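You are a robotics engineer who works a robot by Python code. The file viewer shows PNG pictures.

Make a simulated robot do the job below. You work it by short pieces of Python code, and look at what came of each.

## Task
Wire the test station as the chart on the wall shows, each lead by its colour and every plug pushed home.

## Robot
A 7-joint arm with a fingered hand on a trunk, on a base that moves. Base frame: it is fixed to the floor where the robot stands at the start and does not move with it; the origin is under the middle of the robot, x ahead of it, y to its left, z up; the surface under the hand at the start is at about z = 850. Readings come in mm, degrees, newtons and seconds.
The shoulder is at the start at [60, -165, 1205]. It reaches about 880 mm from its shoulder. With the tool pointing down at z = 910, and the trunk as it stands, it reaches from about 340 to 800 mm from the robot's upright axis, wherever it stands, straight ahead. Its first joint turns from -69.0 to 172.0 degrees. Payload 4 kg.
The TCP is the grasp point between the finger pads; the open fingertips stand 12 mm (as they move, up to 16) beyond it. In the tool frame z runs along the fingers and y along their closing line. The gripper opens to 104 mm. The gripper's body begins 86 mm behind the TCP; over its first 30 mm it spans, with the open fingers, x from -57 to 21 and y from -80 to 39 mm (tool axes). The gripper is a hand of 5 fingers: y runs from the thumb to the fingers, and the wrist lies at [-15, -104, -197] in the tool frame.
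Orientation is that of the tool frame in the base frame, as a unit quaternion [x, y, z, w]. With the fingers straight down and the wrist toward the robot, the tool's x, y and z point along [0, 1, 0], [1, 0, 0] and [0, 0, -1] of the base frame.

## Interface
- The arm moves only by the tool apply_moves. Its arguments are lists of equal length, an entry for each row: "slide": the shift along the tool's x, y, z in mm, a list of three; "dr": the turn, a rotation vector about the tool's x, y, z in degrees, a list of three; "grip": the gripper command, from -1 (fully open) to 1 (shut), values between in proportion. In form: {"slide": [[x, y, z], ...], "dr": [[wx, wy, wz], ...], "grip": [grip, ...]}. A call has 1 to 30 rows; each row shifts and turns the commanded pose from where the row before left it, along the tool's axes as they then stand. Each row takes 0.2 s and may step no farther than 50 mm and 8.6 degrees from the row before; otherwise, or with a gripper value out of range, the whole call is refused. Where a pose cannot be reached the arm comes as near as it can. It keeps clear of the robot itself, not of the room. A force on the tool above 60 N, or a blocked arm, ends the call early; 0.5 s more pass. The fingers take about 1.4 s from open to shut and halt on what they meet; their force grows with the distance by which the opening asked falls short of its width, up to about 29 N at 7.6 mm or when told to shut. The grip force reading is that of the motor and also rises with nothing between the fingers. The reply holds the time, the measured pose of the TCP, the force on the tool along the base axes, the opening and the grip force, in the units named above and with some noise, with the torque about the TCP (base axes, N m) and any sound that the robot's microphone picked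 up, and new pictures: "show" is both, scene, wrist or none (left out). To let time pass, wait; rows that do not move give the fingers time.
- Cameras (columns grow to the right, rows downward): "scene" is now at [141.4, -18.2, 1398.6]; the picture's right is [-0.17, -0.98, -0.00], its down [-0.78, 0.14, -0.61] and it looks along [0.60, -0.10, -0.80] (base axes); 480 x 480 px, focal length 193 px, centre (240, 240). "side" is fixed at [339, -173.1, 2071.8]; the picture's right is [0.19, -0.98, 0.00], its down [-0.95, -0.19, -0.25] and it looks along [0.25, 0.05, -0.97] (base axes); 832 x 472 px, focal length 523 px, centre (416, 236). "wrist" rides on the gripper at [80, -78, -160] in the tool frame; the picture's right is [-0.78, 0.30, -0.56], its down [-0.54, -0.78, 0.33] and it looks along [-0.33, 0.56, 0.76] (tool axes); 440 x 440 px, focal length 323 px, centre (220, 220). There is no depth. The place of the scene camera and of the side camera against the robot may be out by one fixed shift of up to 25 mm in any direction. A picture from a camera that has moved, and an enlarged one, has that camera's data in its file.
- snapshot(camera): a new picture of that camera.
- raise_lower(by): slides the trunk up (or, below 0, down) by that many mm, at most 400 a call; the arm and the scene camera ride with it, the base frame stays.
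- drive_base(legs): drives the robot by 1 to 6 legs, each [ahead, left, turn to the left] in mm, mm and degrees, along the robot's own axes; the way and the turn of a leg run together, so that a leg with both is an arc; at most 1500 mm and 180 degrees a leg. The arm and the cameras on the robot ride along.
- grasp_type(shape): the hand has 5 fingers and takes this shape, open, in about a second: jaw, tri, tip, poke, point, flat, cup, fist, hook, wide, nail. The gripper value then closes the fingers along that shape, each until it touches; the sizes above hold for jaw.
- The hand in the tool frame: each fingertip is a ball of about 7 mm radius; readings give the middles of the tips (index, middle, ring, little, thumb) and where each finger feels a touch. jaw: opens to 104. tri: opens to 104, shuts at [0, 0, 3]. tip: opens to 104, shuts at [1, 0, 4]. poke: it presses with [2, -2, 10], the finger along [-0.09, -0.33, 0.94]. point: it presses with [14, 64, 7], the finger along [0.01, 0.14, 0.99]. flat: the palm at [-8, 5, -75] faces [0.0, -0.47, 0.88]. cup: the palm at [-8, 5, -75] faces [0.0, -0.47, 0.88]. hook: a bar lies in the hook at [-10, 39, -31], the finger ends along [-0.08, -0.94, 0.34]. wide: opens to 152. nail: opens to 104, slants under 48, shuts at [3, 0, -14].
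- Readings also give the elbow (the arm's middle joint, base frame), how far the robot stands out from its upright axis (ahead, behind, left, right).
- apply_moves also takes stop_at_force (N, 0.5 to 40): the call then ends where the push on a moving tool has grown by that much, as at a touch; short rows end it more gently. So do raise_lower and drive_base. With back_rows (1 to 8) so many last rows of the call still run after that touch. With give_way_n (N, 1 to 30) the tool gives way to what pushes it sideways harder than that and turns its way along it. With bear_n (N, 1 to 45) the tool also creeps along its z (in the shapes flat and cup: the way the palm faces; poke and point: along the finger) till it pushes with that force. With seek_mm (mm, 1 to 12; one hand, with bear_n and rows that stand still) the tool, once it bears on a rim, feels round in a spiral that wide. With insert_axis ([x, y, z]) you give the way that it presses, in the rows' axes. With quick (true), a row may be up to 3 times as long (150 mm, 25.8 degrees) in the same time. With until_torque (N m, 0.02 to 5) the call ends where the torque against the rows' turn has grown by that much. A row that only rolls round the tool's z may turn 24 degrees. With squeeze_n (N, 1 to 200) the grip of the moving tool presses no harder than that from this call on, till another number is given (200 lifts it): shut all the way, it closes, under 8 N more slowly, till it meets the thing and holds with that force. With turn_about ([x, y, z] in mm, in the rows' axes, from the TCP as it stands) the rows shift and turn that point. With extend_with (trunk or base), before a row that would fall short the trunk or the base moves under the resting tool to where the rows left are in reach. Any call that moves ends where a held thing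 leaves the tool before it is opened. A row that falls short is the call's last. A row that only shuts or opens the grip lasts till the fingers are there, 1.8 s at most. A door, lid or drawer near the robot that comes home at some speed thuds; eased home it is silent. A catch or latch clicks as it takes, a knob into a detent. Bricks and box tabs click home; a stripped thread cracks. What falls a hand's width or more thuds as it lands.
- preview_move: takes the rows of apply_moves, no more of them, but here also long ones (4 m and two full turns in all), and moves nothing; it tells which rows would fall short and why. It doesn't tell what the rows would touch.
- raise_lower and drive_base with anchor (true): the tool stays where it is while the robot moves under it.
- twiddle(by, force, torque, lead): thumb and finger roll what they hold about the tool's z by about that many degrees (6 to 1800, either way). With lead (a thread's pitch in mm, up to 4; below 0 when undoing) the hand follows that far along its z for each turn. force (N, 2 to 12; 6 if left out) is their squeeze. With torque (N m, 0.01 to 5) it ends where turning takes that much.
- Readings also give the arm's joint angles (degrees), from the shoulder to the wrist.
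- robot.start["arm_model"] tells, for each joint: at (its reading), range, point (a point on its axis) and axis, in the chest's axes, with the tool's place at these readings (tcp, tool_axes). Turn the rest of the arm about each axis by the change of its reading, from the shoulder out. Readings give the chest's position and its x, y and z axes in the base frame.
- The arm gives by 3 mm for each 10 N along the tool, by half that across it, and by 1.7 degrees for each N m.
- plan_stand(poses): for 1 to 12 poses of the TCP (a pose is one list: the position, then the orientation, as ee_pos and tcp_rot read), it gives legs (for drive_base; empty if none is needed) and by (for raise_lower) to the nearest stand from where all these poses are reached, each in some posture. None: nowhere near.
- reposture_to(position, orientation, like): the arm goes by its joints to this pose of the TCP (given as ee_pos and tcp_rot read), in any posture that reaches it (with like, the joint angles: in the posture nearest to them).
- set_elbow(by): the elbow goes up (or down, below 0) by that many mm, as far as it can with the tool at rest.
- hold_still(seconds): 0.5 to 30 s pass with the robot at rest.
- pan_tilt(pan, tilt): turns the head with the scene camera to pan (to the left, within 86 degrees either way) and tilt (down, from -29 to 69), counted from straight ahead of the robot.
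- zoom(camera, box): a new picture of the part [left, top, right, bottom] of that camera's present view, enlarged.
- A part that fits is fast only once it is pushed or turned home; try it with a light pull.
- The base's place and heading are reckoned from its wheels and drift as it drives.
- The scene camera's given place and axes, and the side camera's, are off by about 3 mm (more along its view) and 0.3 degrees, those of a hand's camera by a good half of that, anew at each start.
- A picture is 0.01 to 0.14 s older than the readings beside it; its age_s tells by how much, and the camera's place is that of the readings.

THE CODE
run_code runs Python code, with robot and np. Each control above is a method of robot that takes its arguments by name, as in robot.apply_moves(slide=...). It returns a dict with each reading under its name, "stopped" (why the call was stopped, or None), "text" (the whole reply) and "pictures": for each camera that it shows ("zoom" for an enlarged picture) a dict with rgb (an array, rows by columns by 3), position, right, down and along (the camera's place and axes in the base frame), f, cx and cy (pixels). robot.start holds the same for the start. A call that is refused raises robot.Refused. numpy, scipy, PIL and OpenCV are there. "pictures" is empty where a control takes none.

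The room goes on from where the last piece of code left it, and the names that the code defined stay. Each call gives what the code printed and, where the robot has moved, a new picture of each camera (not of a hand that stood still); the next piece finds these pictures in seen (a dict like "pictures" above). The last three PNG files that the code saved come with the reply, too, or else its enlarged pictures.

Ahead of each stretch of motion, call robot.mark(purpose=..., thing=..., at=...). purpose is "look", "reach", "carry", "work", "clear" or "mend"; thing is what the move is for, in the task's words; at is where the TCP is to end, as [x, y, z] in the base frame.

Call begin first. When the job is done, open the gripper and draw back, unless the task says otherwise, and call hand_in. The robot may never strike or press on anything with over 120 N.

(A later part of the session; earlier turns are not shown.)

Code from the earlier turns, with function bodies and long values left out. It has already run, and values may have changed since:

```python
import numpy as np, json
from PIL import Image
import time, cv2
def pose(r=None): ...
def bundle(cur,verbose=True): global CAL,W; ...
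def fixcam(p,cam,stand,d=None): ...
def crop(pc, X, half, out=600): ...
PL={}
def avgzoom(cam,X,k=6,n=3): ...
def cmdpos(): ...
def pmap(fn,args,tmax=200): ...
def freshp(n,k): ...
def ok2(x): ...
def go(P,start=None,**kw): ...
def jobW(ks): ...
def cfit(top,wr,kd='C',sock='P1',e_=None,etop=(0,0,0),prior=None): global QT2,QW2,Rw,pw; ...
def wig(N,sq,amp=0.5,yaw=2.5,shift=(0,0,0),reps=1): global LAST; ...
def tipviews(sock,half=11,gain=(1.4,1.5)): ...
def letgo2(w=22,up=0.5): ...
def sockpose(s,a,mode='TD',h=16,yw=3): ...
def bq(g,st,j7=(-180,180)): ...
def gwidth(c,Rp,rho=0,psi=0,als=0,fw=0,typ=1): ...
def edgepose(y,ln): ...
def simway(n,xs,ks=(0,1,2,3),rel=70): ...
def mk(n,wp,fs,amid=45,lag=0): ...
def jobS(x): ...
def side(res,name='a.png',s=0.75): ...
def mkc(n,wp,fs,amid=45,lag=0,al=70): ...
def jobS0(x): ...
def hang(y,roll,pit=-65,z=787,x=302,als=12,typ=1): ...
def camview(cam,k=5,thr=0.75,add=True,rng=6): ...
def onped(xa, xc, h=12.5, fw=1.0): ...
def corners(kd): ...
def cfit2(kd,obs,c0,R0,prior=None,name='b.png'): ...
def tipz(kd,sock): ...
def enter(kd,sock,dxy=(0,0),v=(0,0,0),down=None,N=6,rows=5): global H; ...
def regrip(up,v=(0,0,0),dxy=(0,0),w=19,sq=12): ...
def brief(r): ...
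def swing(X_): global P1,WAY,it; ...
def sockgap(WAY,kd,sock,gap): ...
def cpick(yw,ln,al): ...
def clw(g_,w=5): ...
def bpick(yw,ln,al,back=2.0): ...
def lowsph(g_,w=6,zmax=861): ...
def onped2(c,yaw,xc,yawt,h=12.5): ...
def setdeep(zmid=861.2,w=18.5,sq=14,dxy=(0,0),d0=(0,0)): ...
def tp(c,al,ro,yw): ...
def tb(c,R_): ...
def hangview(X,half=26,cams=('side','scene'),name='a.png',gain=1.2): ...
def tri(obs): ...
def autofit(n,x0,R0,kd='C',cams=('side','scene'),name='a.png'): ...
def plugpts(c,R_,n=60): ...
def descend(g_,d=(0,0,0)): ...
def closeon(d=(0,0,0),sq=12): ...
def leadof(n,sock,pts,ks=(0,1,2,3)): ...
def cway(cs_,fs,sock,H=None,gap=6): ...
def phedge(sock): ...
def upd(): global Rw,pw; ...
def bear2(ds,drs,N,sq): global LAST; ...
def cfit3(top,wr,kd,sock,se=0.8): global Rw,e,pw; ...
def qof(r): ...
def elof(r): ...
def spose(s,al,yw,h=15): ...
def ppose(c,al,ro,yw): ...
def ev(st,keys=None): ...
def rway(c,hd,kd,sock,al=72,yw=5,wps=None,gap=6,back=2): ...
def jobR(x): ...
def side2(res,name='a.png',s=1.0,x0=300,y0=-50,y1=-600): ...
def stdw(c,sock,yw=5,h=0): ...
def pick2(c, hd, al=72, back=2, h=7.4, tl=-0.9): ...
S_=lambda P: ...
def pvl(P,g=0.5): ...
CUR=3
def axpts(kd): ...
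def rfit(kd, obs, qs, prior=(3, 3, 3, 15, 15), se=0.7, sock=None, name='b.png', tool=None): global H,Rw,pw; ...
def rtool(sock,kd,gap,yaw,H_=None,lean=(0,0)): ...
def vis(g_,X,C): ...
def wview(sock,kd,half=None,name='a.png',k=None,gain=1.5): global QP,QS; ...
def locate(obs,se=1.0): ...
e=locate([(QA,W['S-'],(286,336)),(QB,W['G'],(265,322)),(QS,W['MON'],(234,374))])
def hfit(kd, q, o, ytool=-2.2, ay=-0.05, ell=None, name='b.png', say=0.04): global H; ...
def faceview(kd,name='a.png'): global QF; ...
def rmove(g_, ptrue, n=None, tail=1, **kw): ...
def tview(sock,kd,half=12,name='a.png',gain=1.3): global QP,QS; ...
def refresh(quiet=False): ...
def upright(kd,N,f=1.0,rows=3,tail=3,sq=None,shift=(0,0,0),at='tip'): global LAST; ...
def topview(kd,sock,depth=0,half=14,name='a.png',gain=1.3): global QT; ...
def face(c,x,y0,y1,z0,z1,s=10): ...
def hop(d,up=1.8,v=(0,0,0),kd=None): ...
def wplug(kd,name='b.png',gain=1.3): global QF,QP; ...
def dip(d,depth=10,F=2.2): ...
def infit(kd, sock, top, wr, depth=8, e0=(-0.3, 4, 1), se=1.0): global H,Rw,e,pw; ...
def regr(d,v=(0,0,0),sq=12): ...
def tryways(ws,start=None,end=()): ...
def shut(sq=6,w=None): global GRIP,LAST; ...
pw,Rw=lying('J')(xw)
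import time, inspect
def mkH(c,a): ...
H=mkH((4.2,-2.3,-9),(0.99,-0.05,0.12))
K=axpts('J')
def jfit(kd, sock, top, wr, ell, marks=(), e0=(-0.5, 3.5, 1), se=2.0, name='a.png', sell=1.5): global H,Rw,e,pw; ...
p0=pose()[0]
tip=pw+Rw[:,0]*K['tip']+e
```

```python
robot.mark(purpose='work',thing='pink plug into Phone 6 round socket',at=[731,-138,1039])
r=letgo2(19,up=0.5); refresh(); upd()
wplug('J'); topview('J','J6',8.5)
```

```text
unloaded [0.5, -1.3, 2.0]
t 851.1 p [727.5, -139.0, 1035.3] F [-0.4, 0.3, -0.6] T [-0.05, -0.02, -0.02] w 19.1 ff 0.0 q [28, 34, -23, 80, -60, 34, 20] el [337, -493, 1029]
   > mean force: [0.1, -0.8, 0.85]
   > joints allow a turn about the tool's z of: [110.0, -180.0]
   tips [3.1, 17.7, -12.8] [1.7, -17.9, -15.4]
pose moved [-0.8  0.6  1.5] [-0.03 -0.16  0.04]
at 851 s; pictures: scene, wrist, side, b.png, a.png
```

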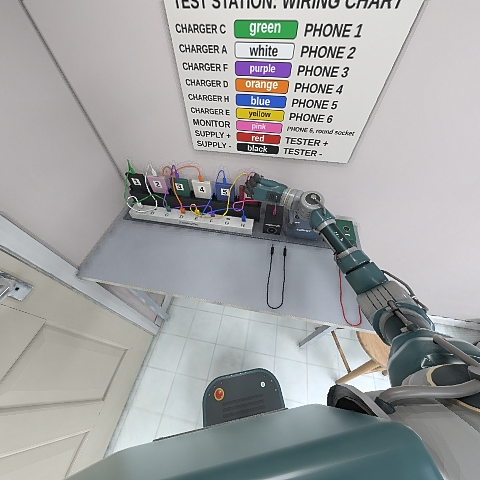

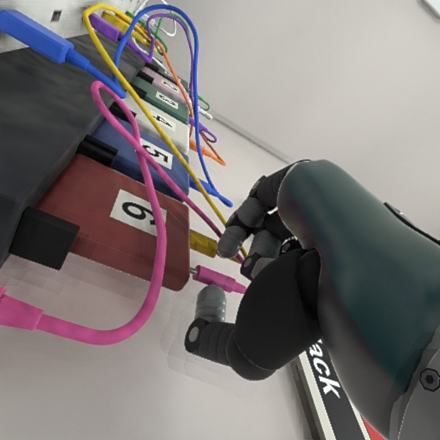

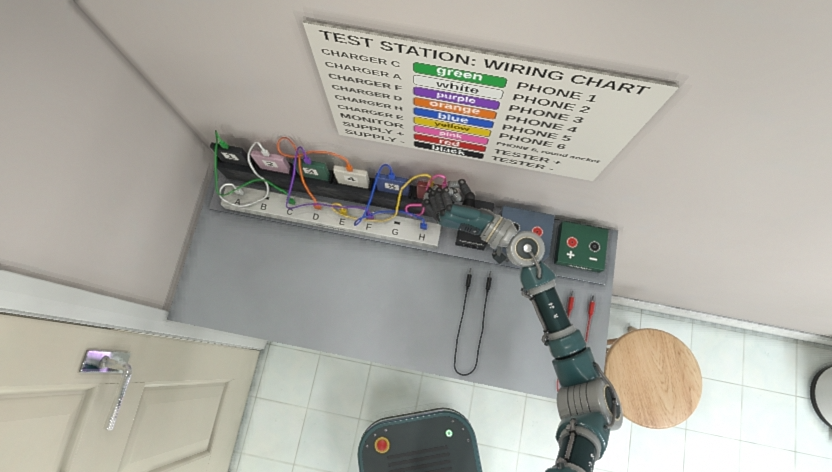

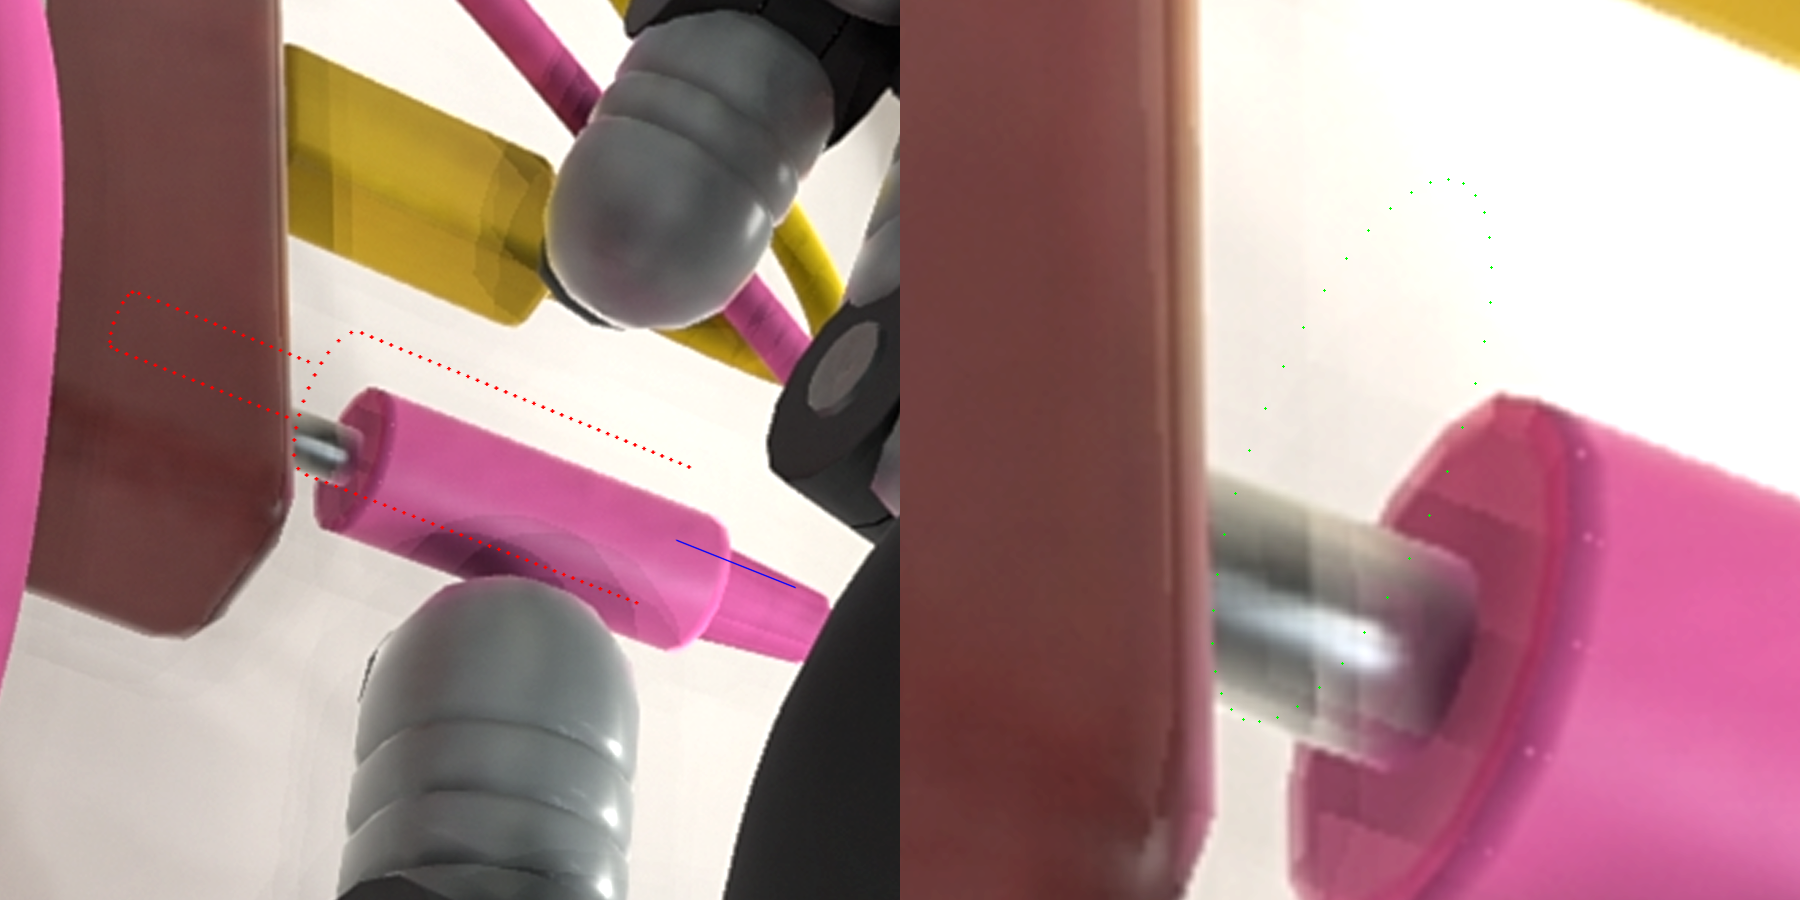

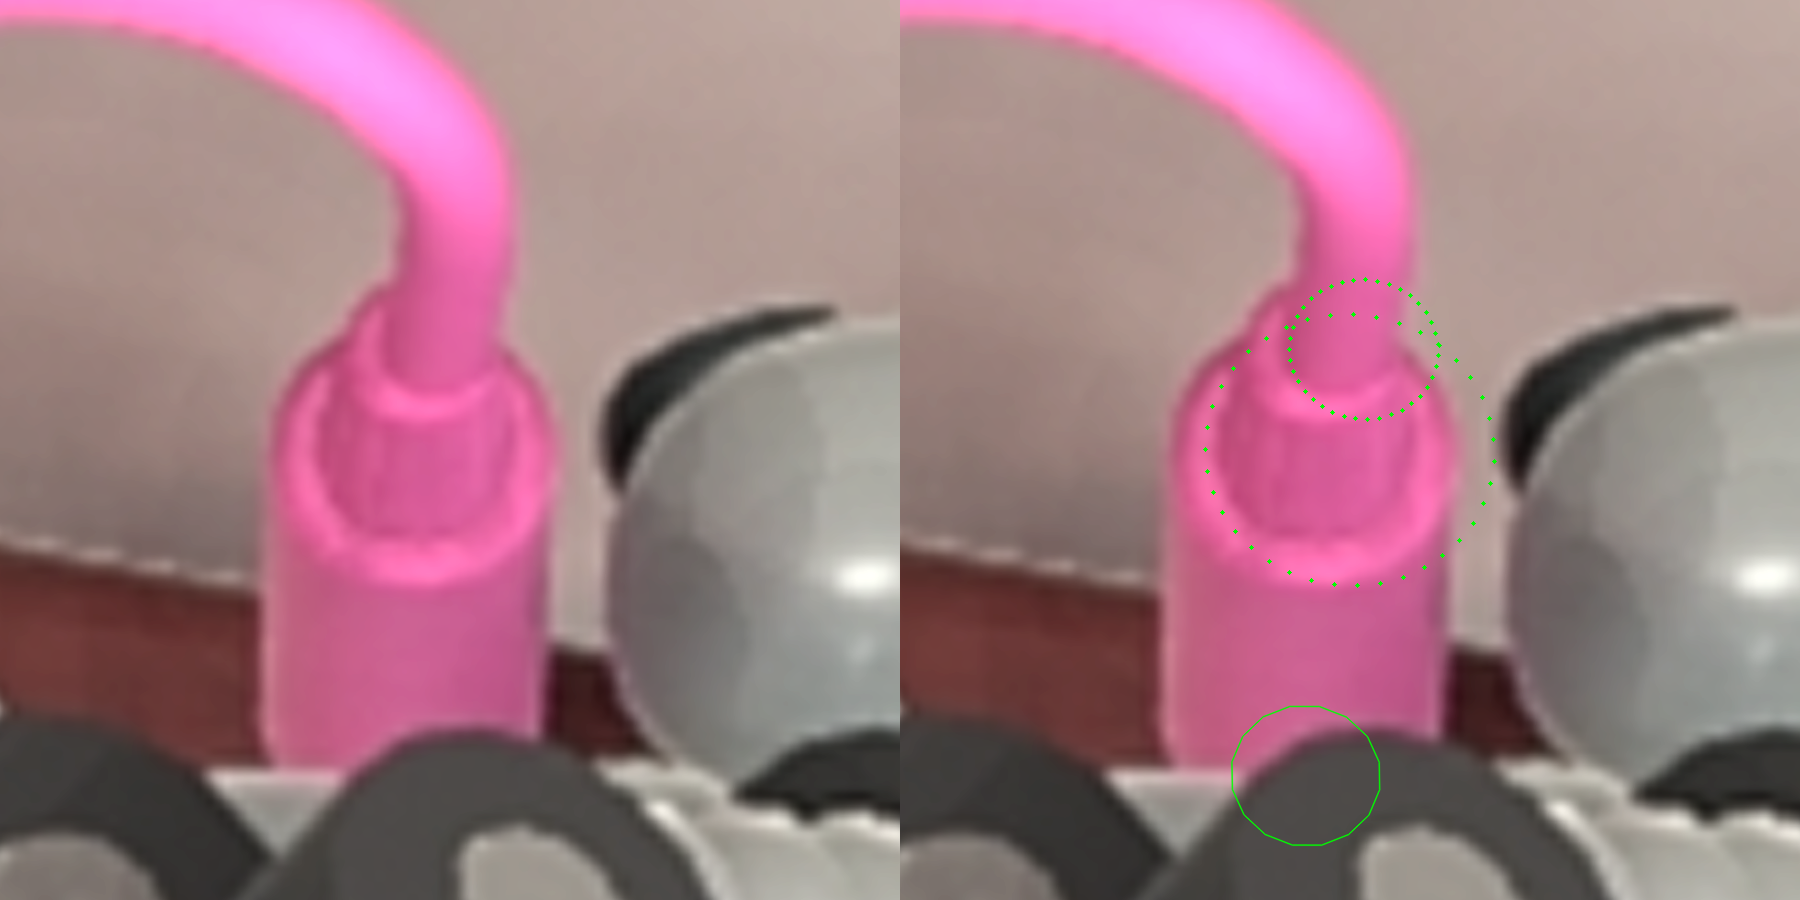

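```python
infit('J','J6',dict(rear=(415,452),rel=(424,352)),dict(front=(352,458),rear=(697,582),rel=(815,628)),depth=8.5,e0=(-1.9,2.3,0.9),se=1.0)
p,R=pose(); print(p,cmdpos(), R)
```

```text
lean [ 1.03 -1.96] depth 8.2 e [-1.29  2.4  -0.57] in tool [ 2.18 -4.67 -9.33] res [ 0.8 -0.3 -0.  -0.1 -0.2  0.5 -0.1  0.3  0.2 -1.2  0.6  0.1 -1.5 -0.1]
[ 726.66 -138.39 1036.84] [ 727.55 -139.38 1035.46] [[-0.12 -0.49  0.86]
 [ 0.07  0.86  0.5 ]
 [-0.99  0.13 -0.07]]
at 851 s; pictures: scene, wrist, side
```

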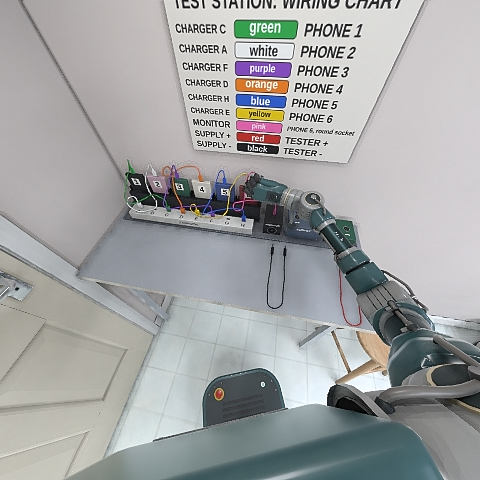

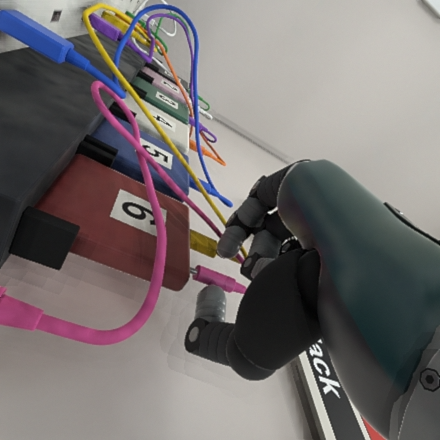

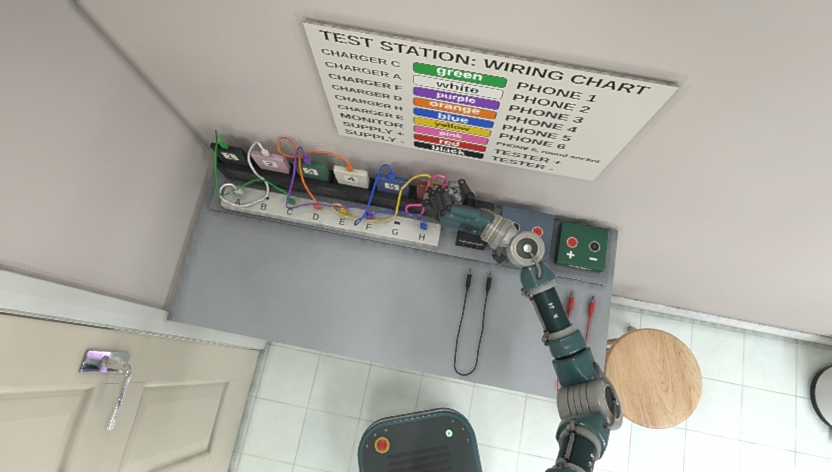

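```python
d=R@(H[0]-np.array([6.2,-1.6,-13.8]))+[0.3,-0.5,0]; print(d)
r=regr(d,sq=12); upd(); wplug('J'); topview('J','J6',8.3)
```

```text
[ 6.16 -1.18  3.28]
t 853.5 p [732.7, -139.8, 1039.8] F [0.2, 0.6, 1.9] T [0.03, 0.02, -0.05] w 3.0 ff 12.5 q [29, 33, -23, 79, -60, 34, 20] el [338, -494, 1032]
   > mean force: [0.02, 0.61, 0.79]
   > touch: [[6.0, 2.3, -14.1], -, -, -, [3.9, -5.9, -15.3]]
   > joints allow a turn about the tool's z of: [110.0, -180.0]
   tips [7.0, 6.5, -13.1] [3.3, -10.6, -15.9]
at 854 s; pictures: scene, wrist, side, b.png, a.png
```

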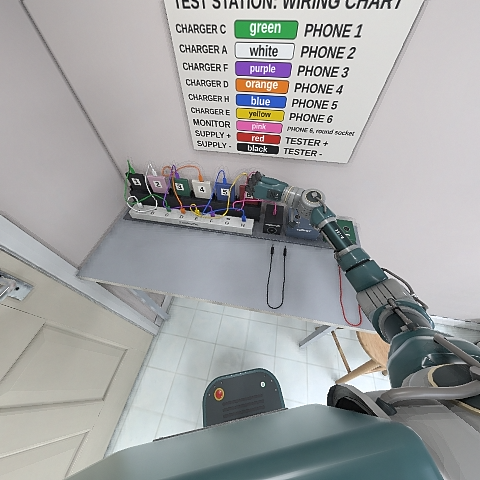

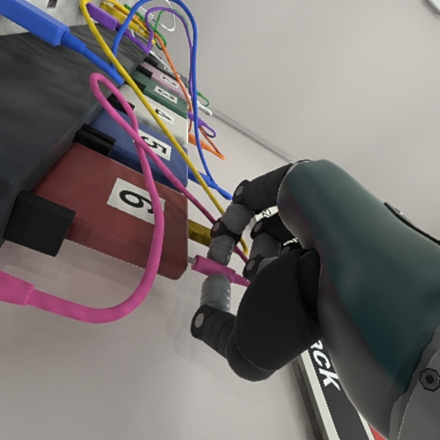

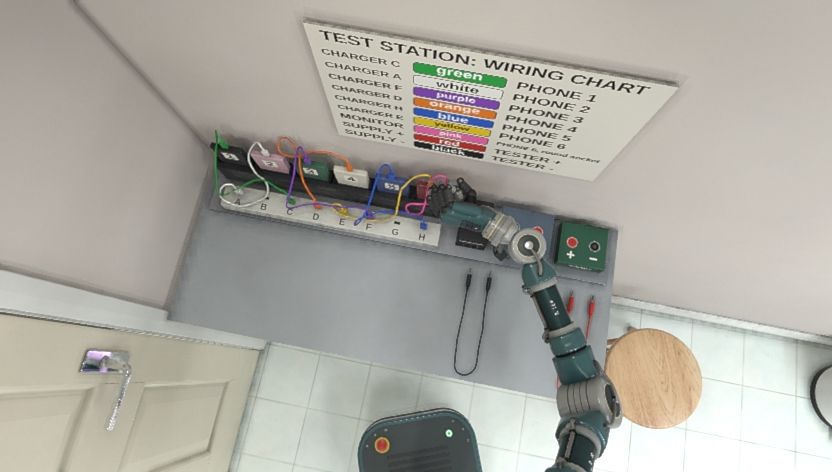

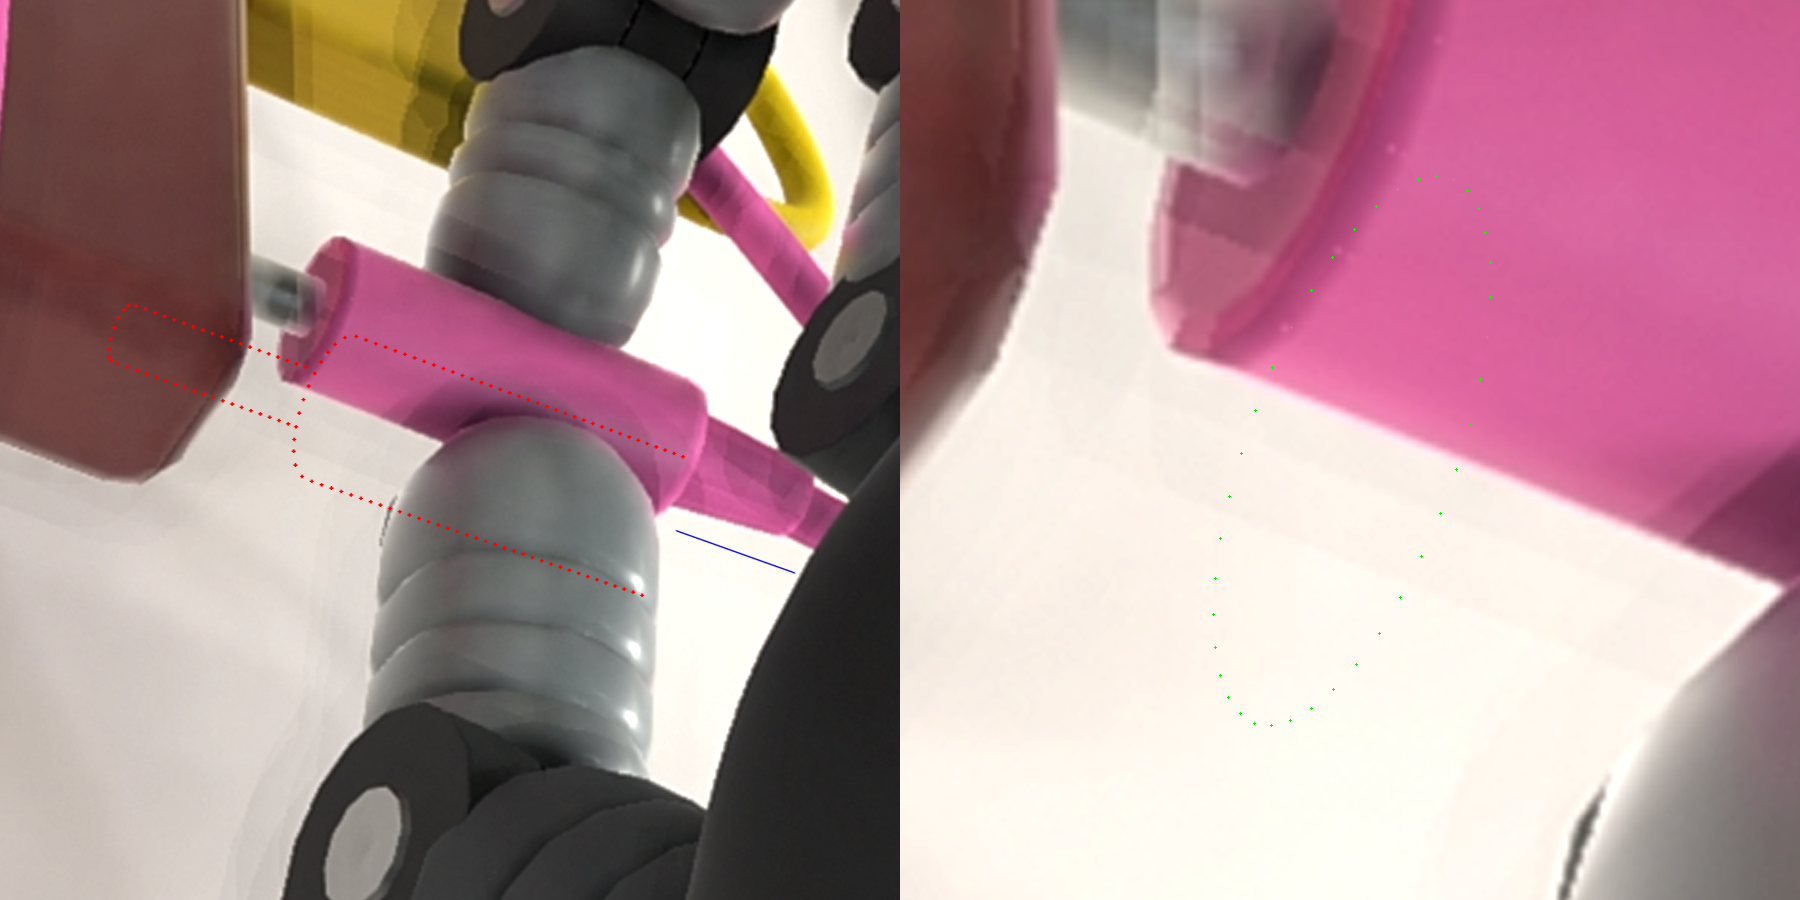

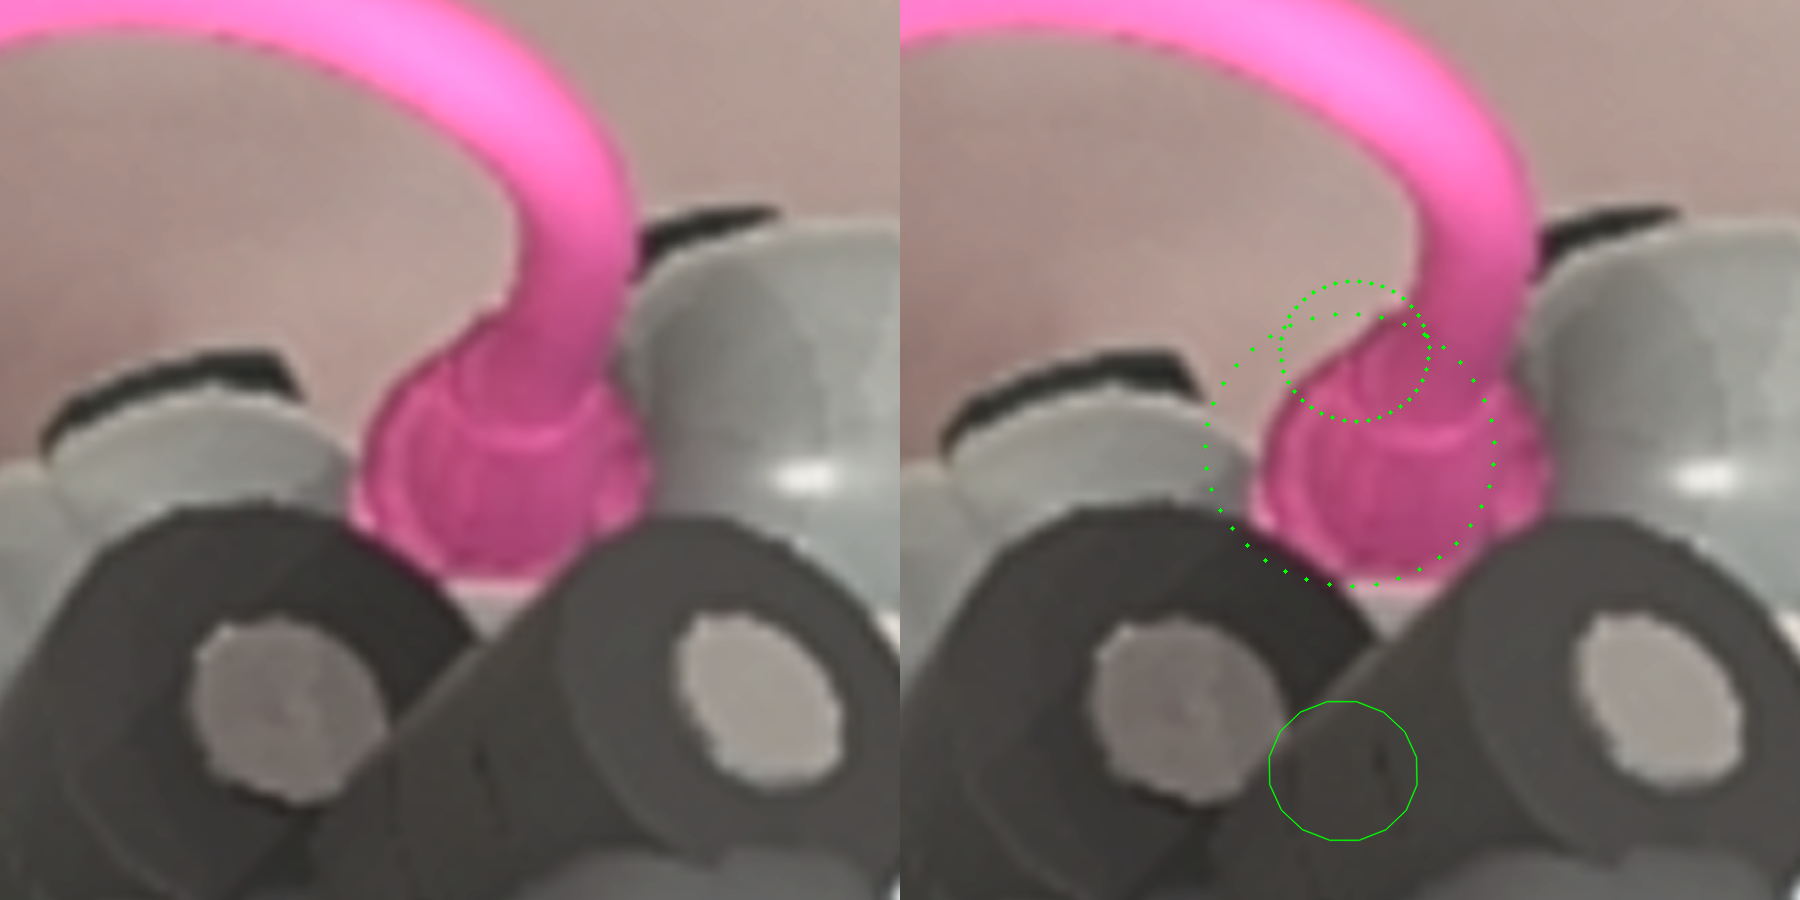

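```python
p0=pose()[0]
r=bear2([(0.45,0.25,0),(0.35,0.2,0)]+[(0,0,0)]*6,[(0,0,0)]*8,14,18); refresh(); upd(); print(pose()[0]-p0)
wplug('J'); topview('J','J6',13.8)
```

```text
t 855.3 p [733.9, -140.2, 1029.6] F [-1.1, 0.6, 11.8] T [-0.09, 0.15, -0.02] w 2.3 ff 18.0 q [29, 32, -22, 77, -59, 35, 17] el [339, -490, 1025]
   > mean force: [-1.05, 0.76, 8.98]
   > touch: [[3.1, 2.8, -13.4], -, -, -, [1.9, -5.5, -15.1]]
   > joints allow a turn about the tool's z of: [110.0, -180.0]
   > heard: snap
   tips [4.5, 6.4, -12.8] [0.7, -10.1, -16.8]
went 10.463899736719668
pose moved [-0.3  1.5  0.6] [-0.1  -0.02 -0.09]
[ 0.99  0.28 -9.88]
at 855 s; pictures: scene, wrist, side, b.png, a.png
```

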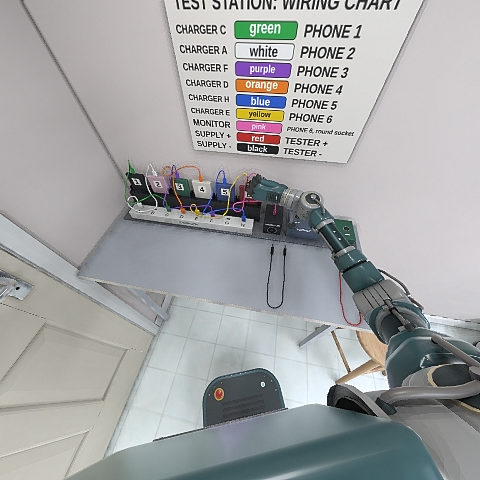

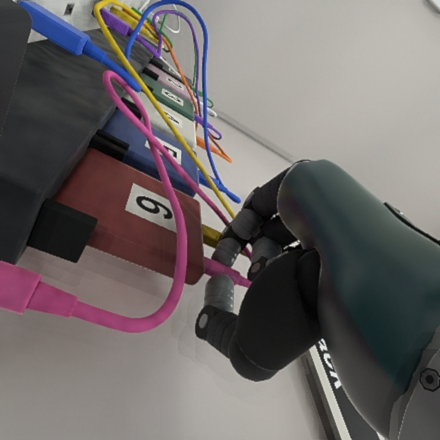

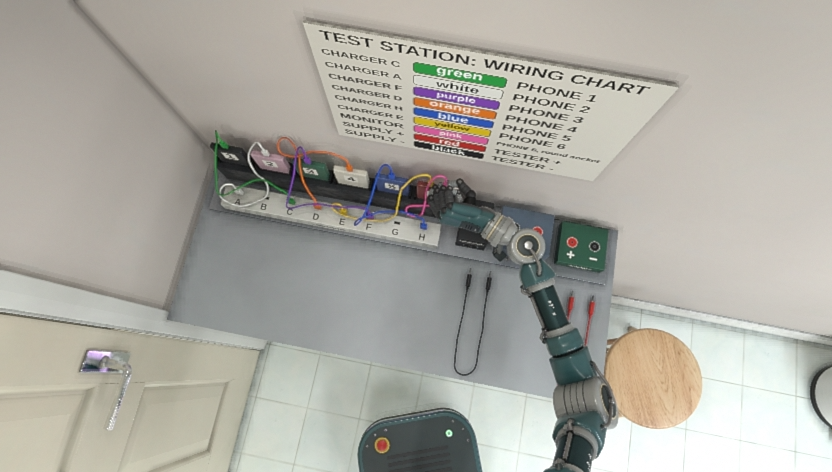

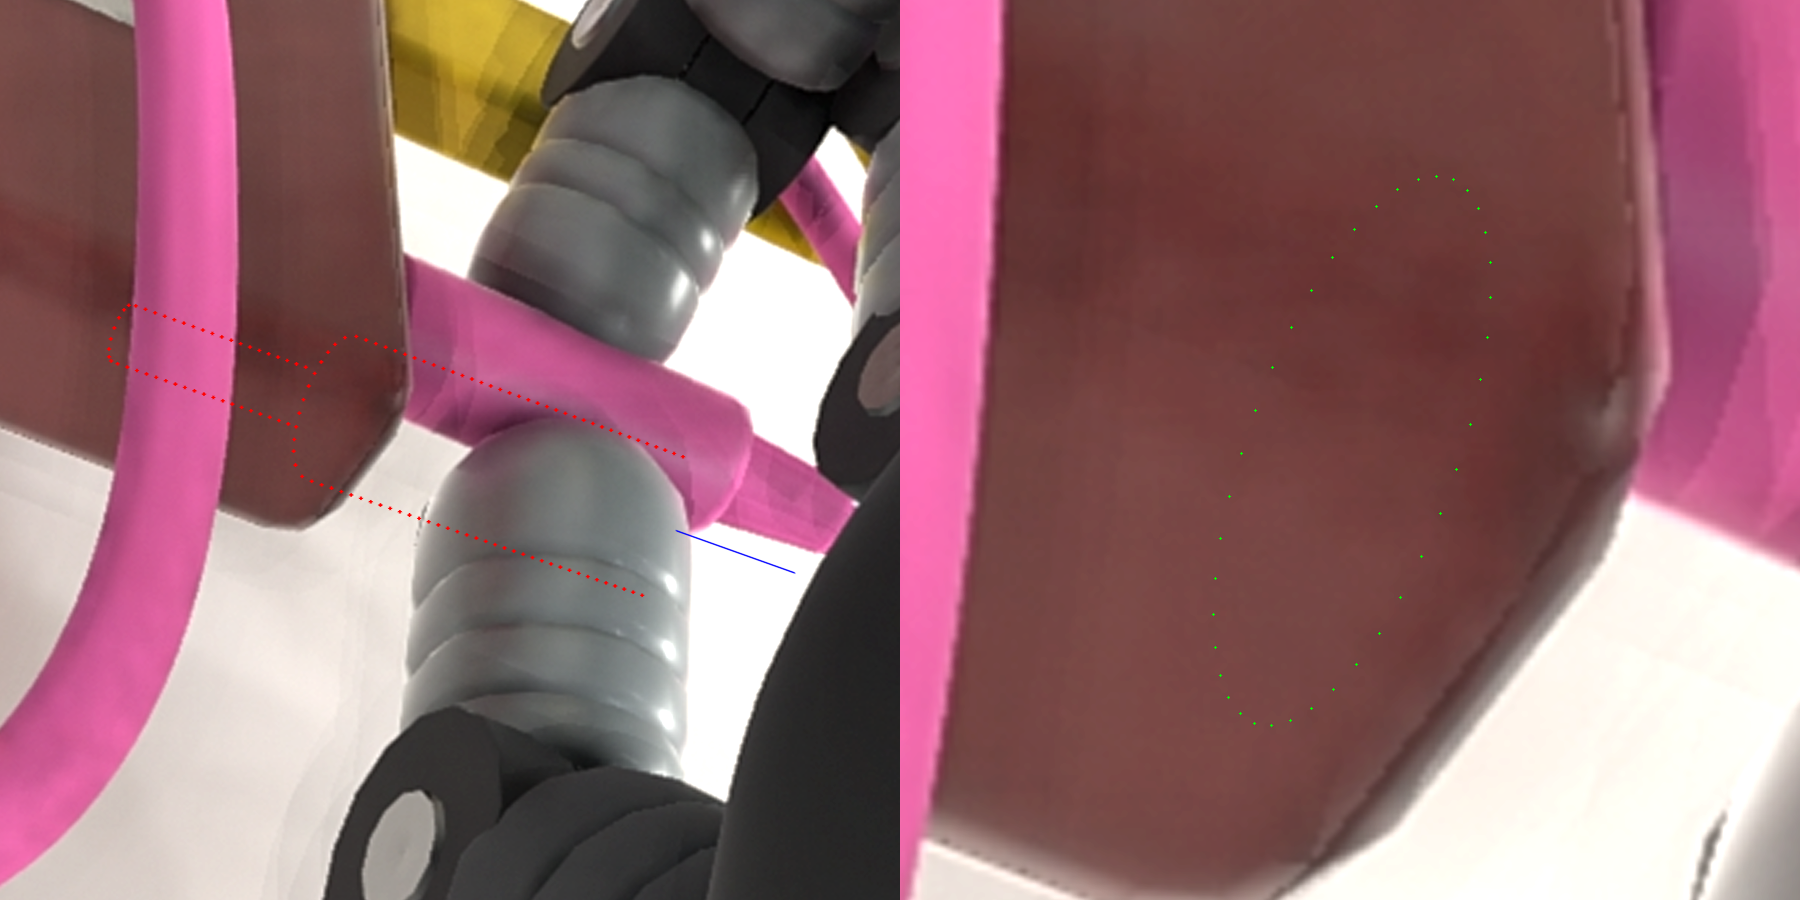

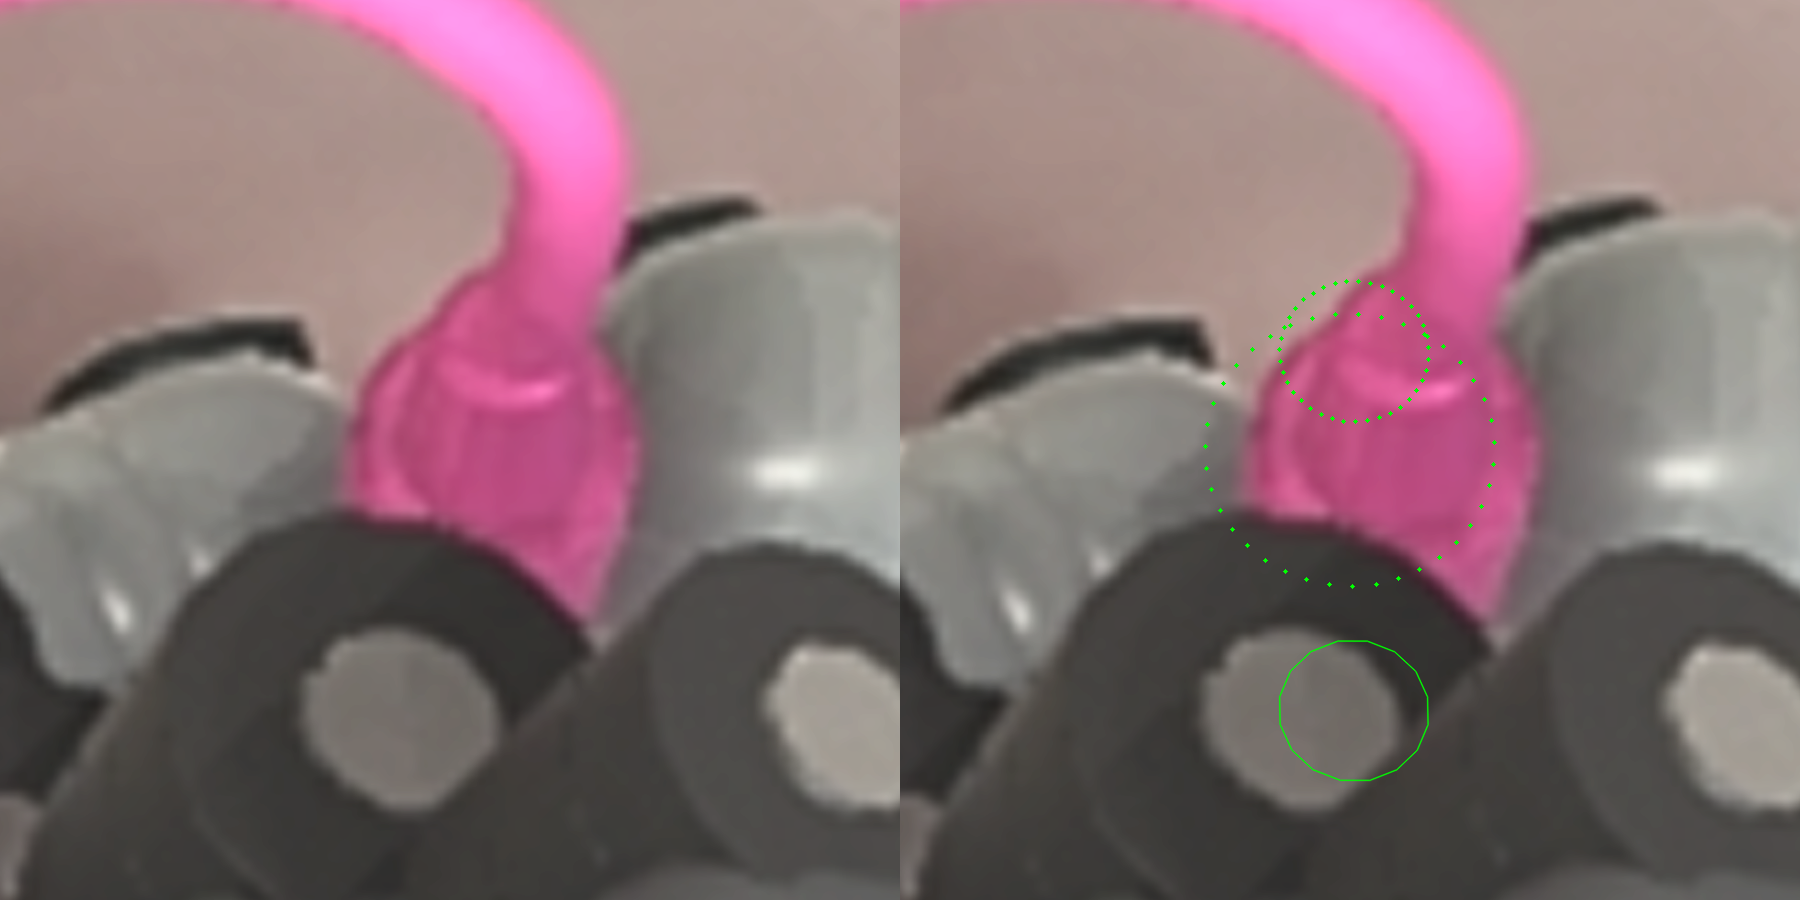

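```python
robot.mark(purpose='clear',thing='pink plug in Phone 6',at=[690,-165,1050])
r=letgo2(20,up=1.5); refresh(); upd()
X=np.array([690,-160,1020.]); qa=crop(fixcam(avgzoom('side',X,3,2),'side',CUR),X,130,900); qb=crop(fixcam(avgzoom('scene',X,4,2),'scene',CUR),X,130,900)
Image.fromarray(np.hstack([cv2.convertScaleAbs(qa['rgb'],alpha=1.2),qb['rgb']])).save('a.png')
```

```text
unloaded [-1.9, -0.9, 3.9]
t 858.5 p [733.1, -139.2, 1033.0] F [-0.6, 0.3, 0.5] T [0.01, 0.0, 0.01] w 20.5 ff 0.1 q [29, 33, -22, 78, -59, 35, 18] el [339, -490, 1028]
   > mean force: [-0.43, -0.51, 0.18]
   > joints allow a turn about the tool's z of: [110.0, -180.0]
   tips [2.7, 18.8, -13.9] [1.9, -17.9, -14.3]
pose moved [-0.5  1.6 -0.7] [ 0.04 -0.15 -0.04]
at 858 s; pictures: scene, wrist, side, a.png
```

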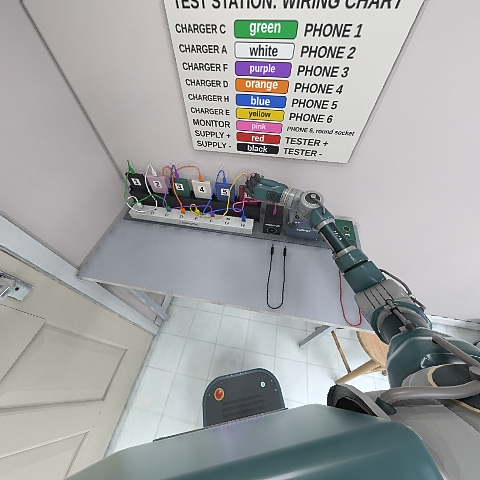

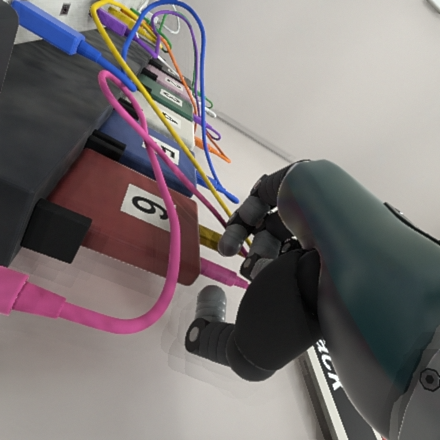

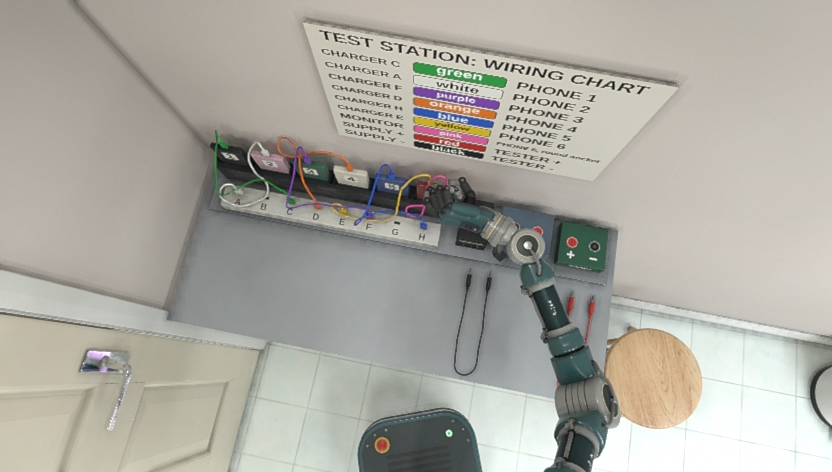

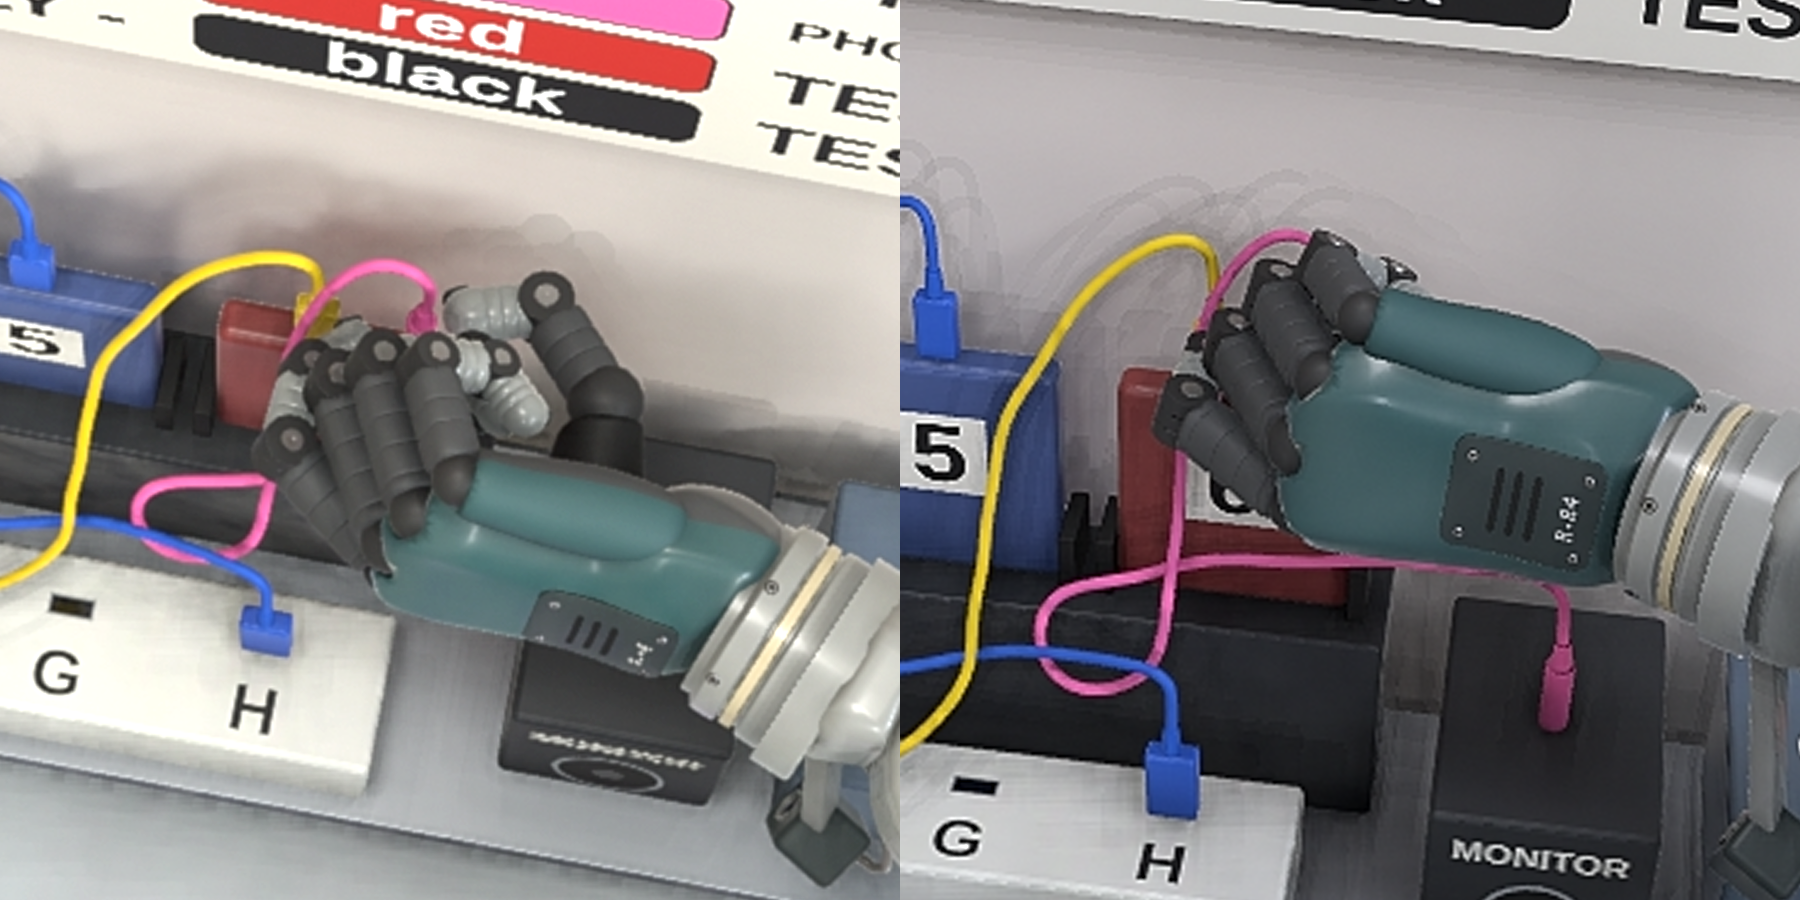

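```python
print([k for k in W]); print({k:v for k,v in PL.items() if k[:3] in('bla','red')})
L=freshp('black',0); print(L.plug(0)[0],L.plug(1)[0],len(L.P),np.linalg.norm(np.diff(L.P,axis=0),axis=1).sum())
jobs=[]
c0=(564.5,-240.6); c1=(564.6,-288.7)
jobs.append(dict(n='black',i=0,sock='S-',yw=8,wps=stdw(c0,'S-',8)))
jobs.append(dict(n='black',i=0,sock='S-',yw=8,wps=[((555,-275,915),58,135,0),((575,-345,960),42,180,0),((645,-350,980),28,228,4)]))
jobs.append(dict(n='black',i=1,sock='S-',yw=8,wps=stdw(c1,'S-',8)))
jobs.append(dict(n='black',i=1,sock='S-',yw=8,wps=[((555,-315,915),58,135,0),((575,-370,960),42,180,0),((645,-360,980),28,228,4)]))
t0=time.time(); res=pmap(jobR,jobs,90); print(time.time()-t0); side2(res,s=0.85)
```

```text
['A', 'B', 'C', 'D', 'E', 'F', 'G', 'H', 'P1', 'P2', 'P3', 'P4', 'P5', 'P6', 'J6', 'MON', 'S-', 'S+', 'T+', 'T-']
{'black1': array([ 564.54, -240.59,    0.5 ]), 'black2': array([ 564.62, -288.73,    0.4 ]), 'red1': array([ 557.88, -481.56,   -2.01]), 'red2': array([ 556.05, -529.78,   -2.  ])}
[ 564.54 -240.59  855.1 ] [ 564.94 -286.28  855.1 ] 20 443.99999999999943
2.3150157928466797
black 0 S- [([547, -296, 855], [-124, 2]), ([563, -323, 856], [-119, 3]), ([550, -300, 855], [-117, 2]), ([555, -297, 855], [-125, 1])] [57. 49. 53. 48.]
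black 0 S- [([546, -295, 855], [-130, 2]), ([567, -336, 856], [-116, 4]), ([551, -300, 855], [-118, 2]), ([561, -296, 855], [-121, 0])] [70. 47. 55. 49.]
black 1 S- [([558, -230, 855], [59, 2]), ([575, -194, 856], [66, 3]), ([563, -228, 855], [52, 2]), ([560, -237, 855], [63, 1])] [84. 81. 83. 82.]
black 1 S- [([561, -231, 855], [46, 2]), ([568, -188, 856], [67, 3]), ([563, -231, 855], [40, 2]), ([558, -229, 855], [66, 1])] [84. 83. 83. 83.]
at 858 s; pictures: a.png
```

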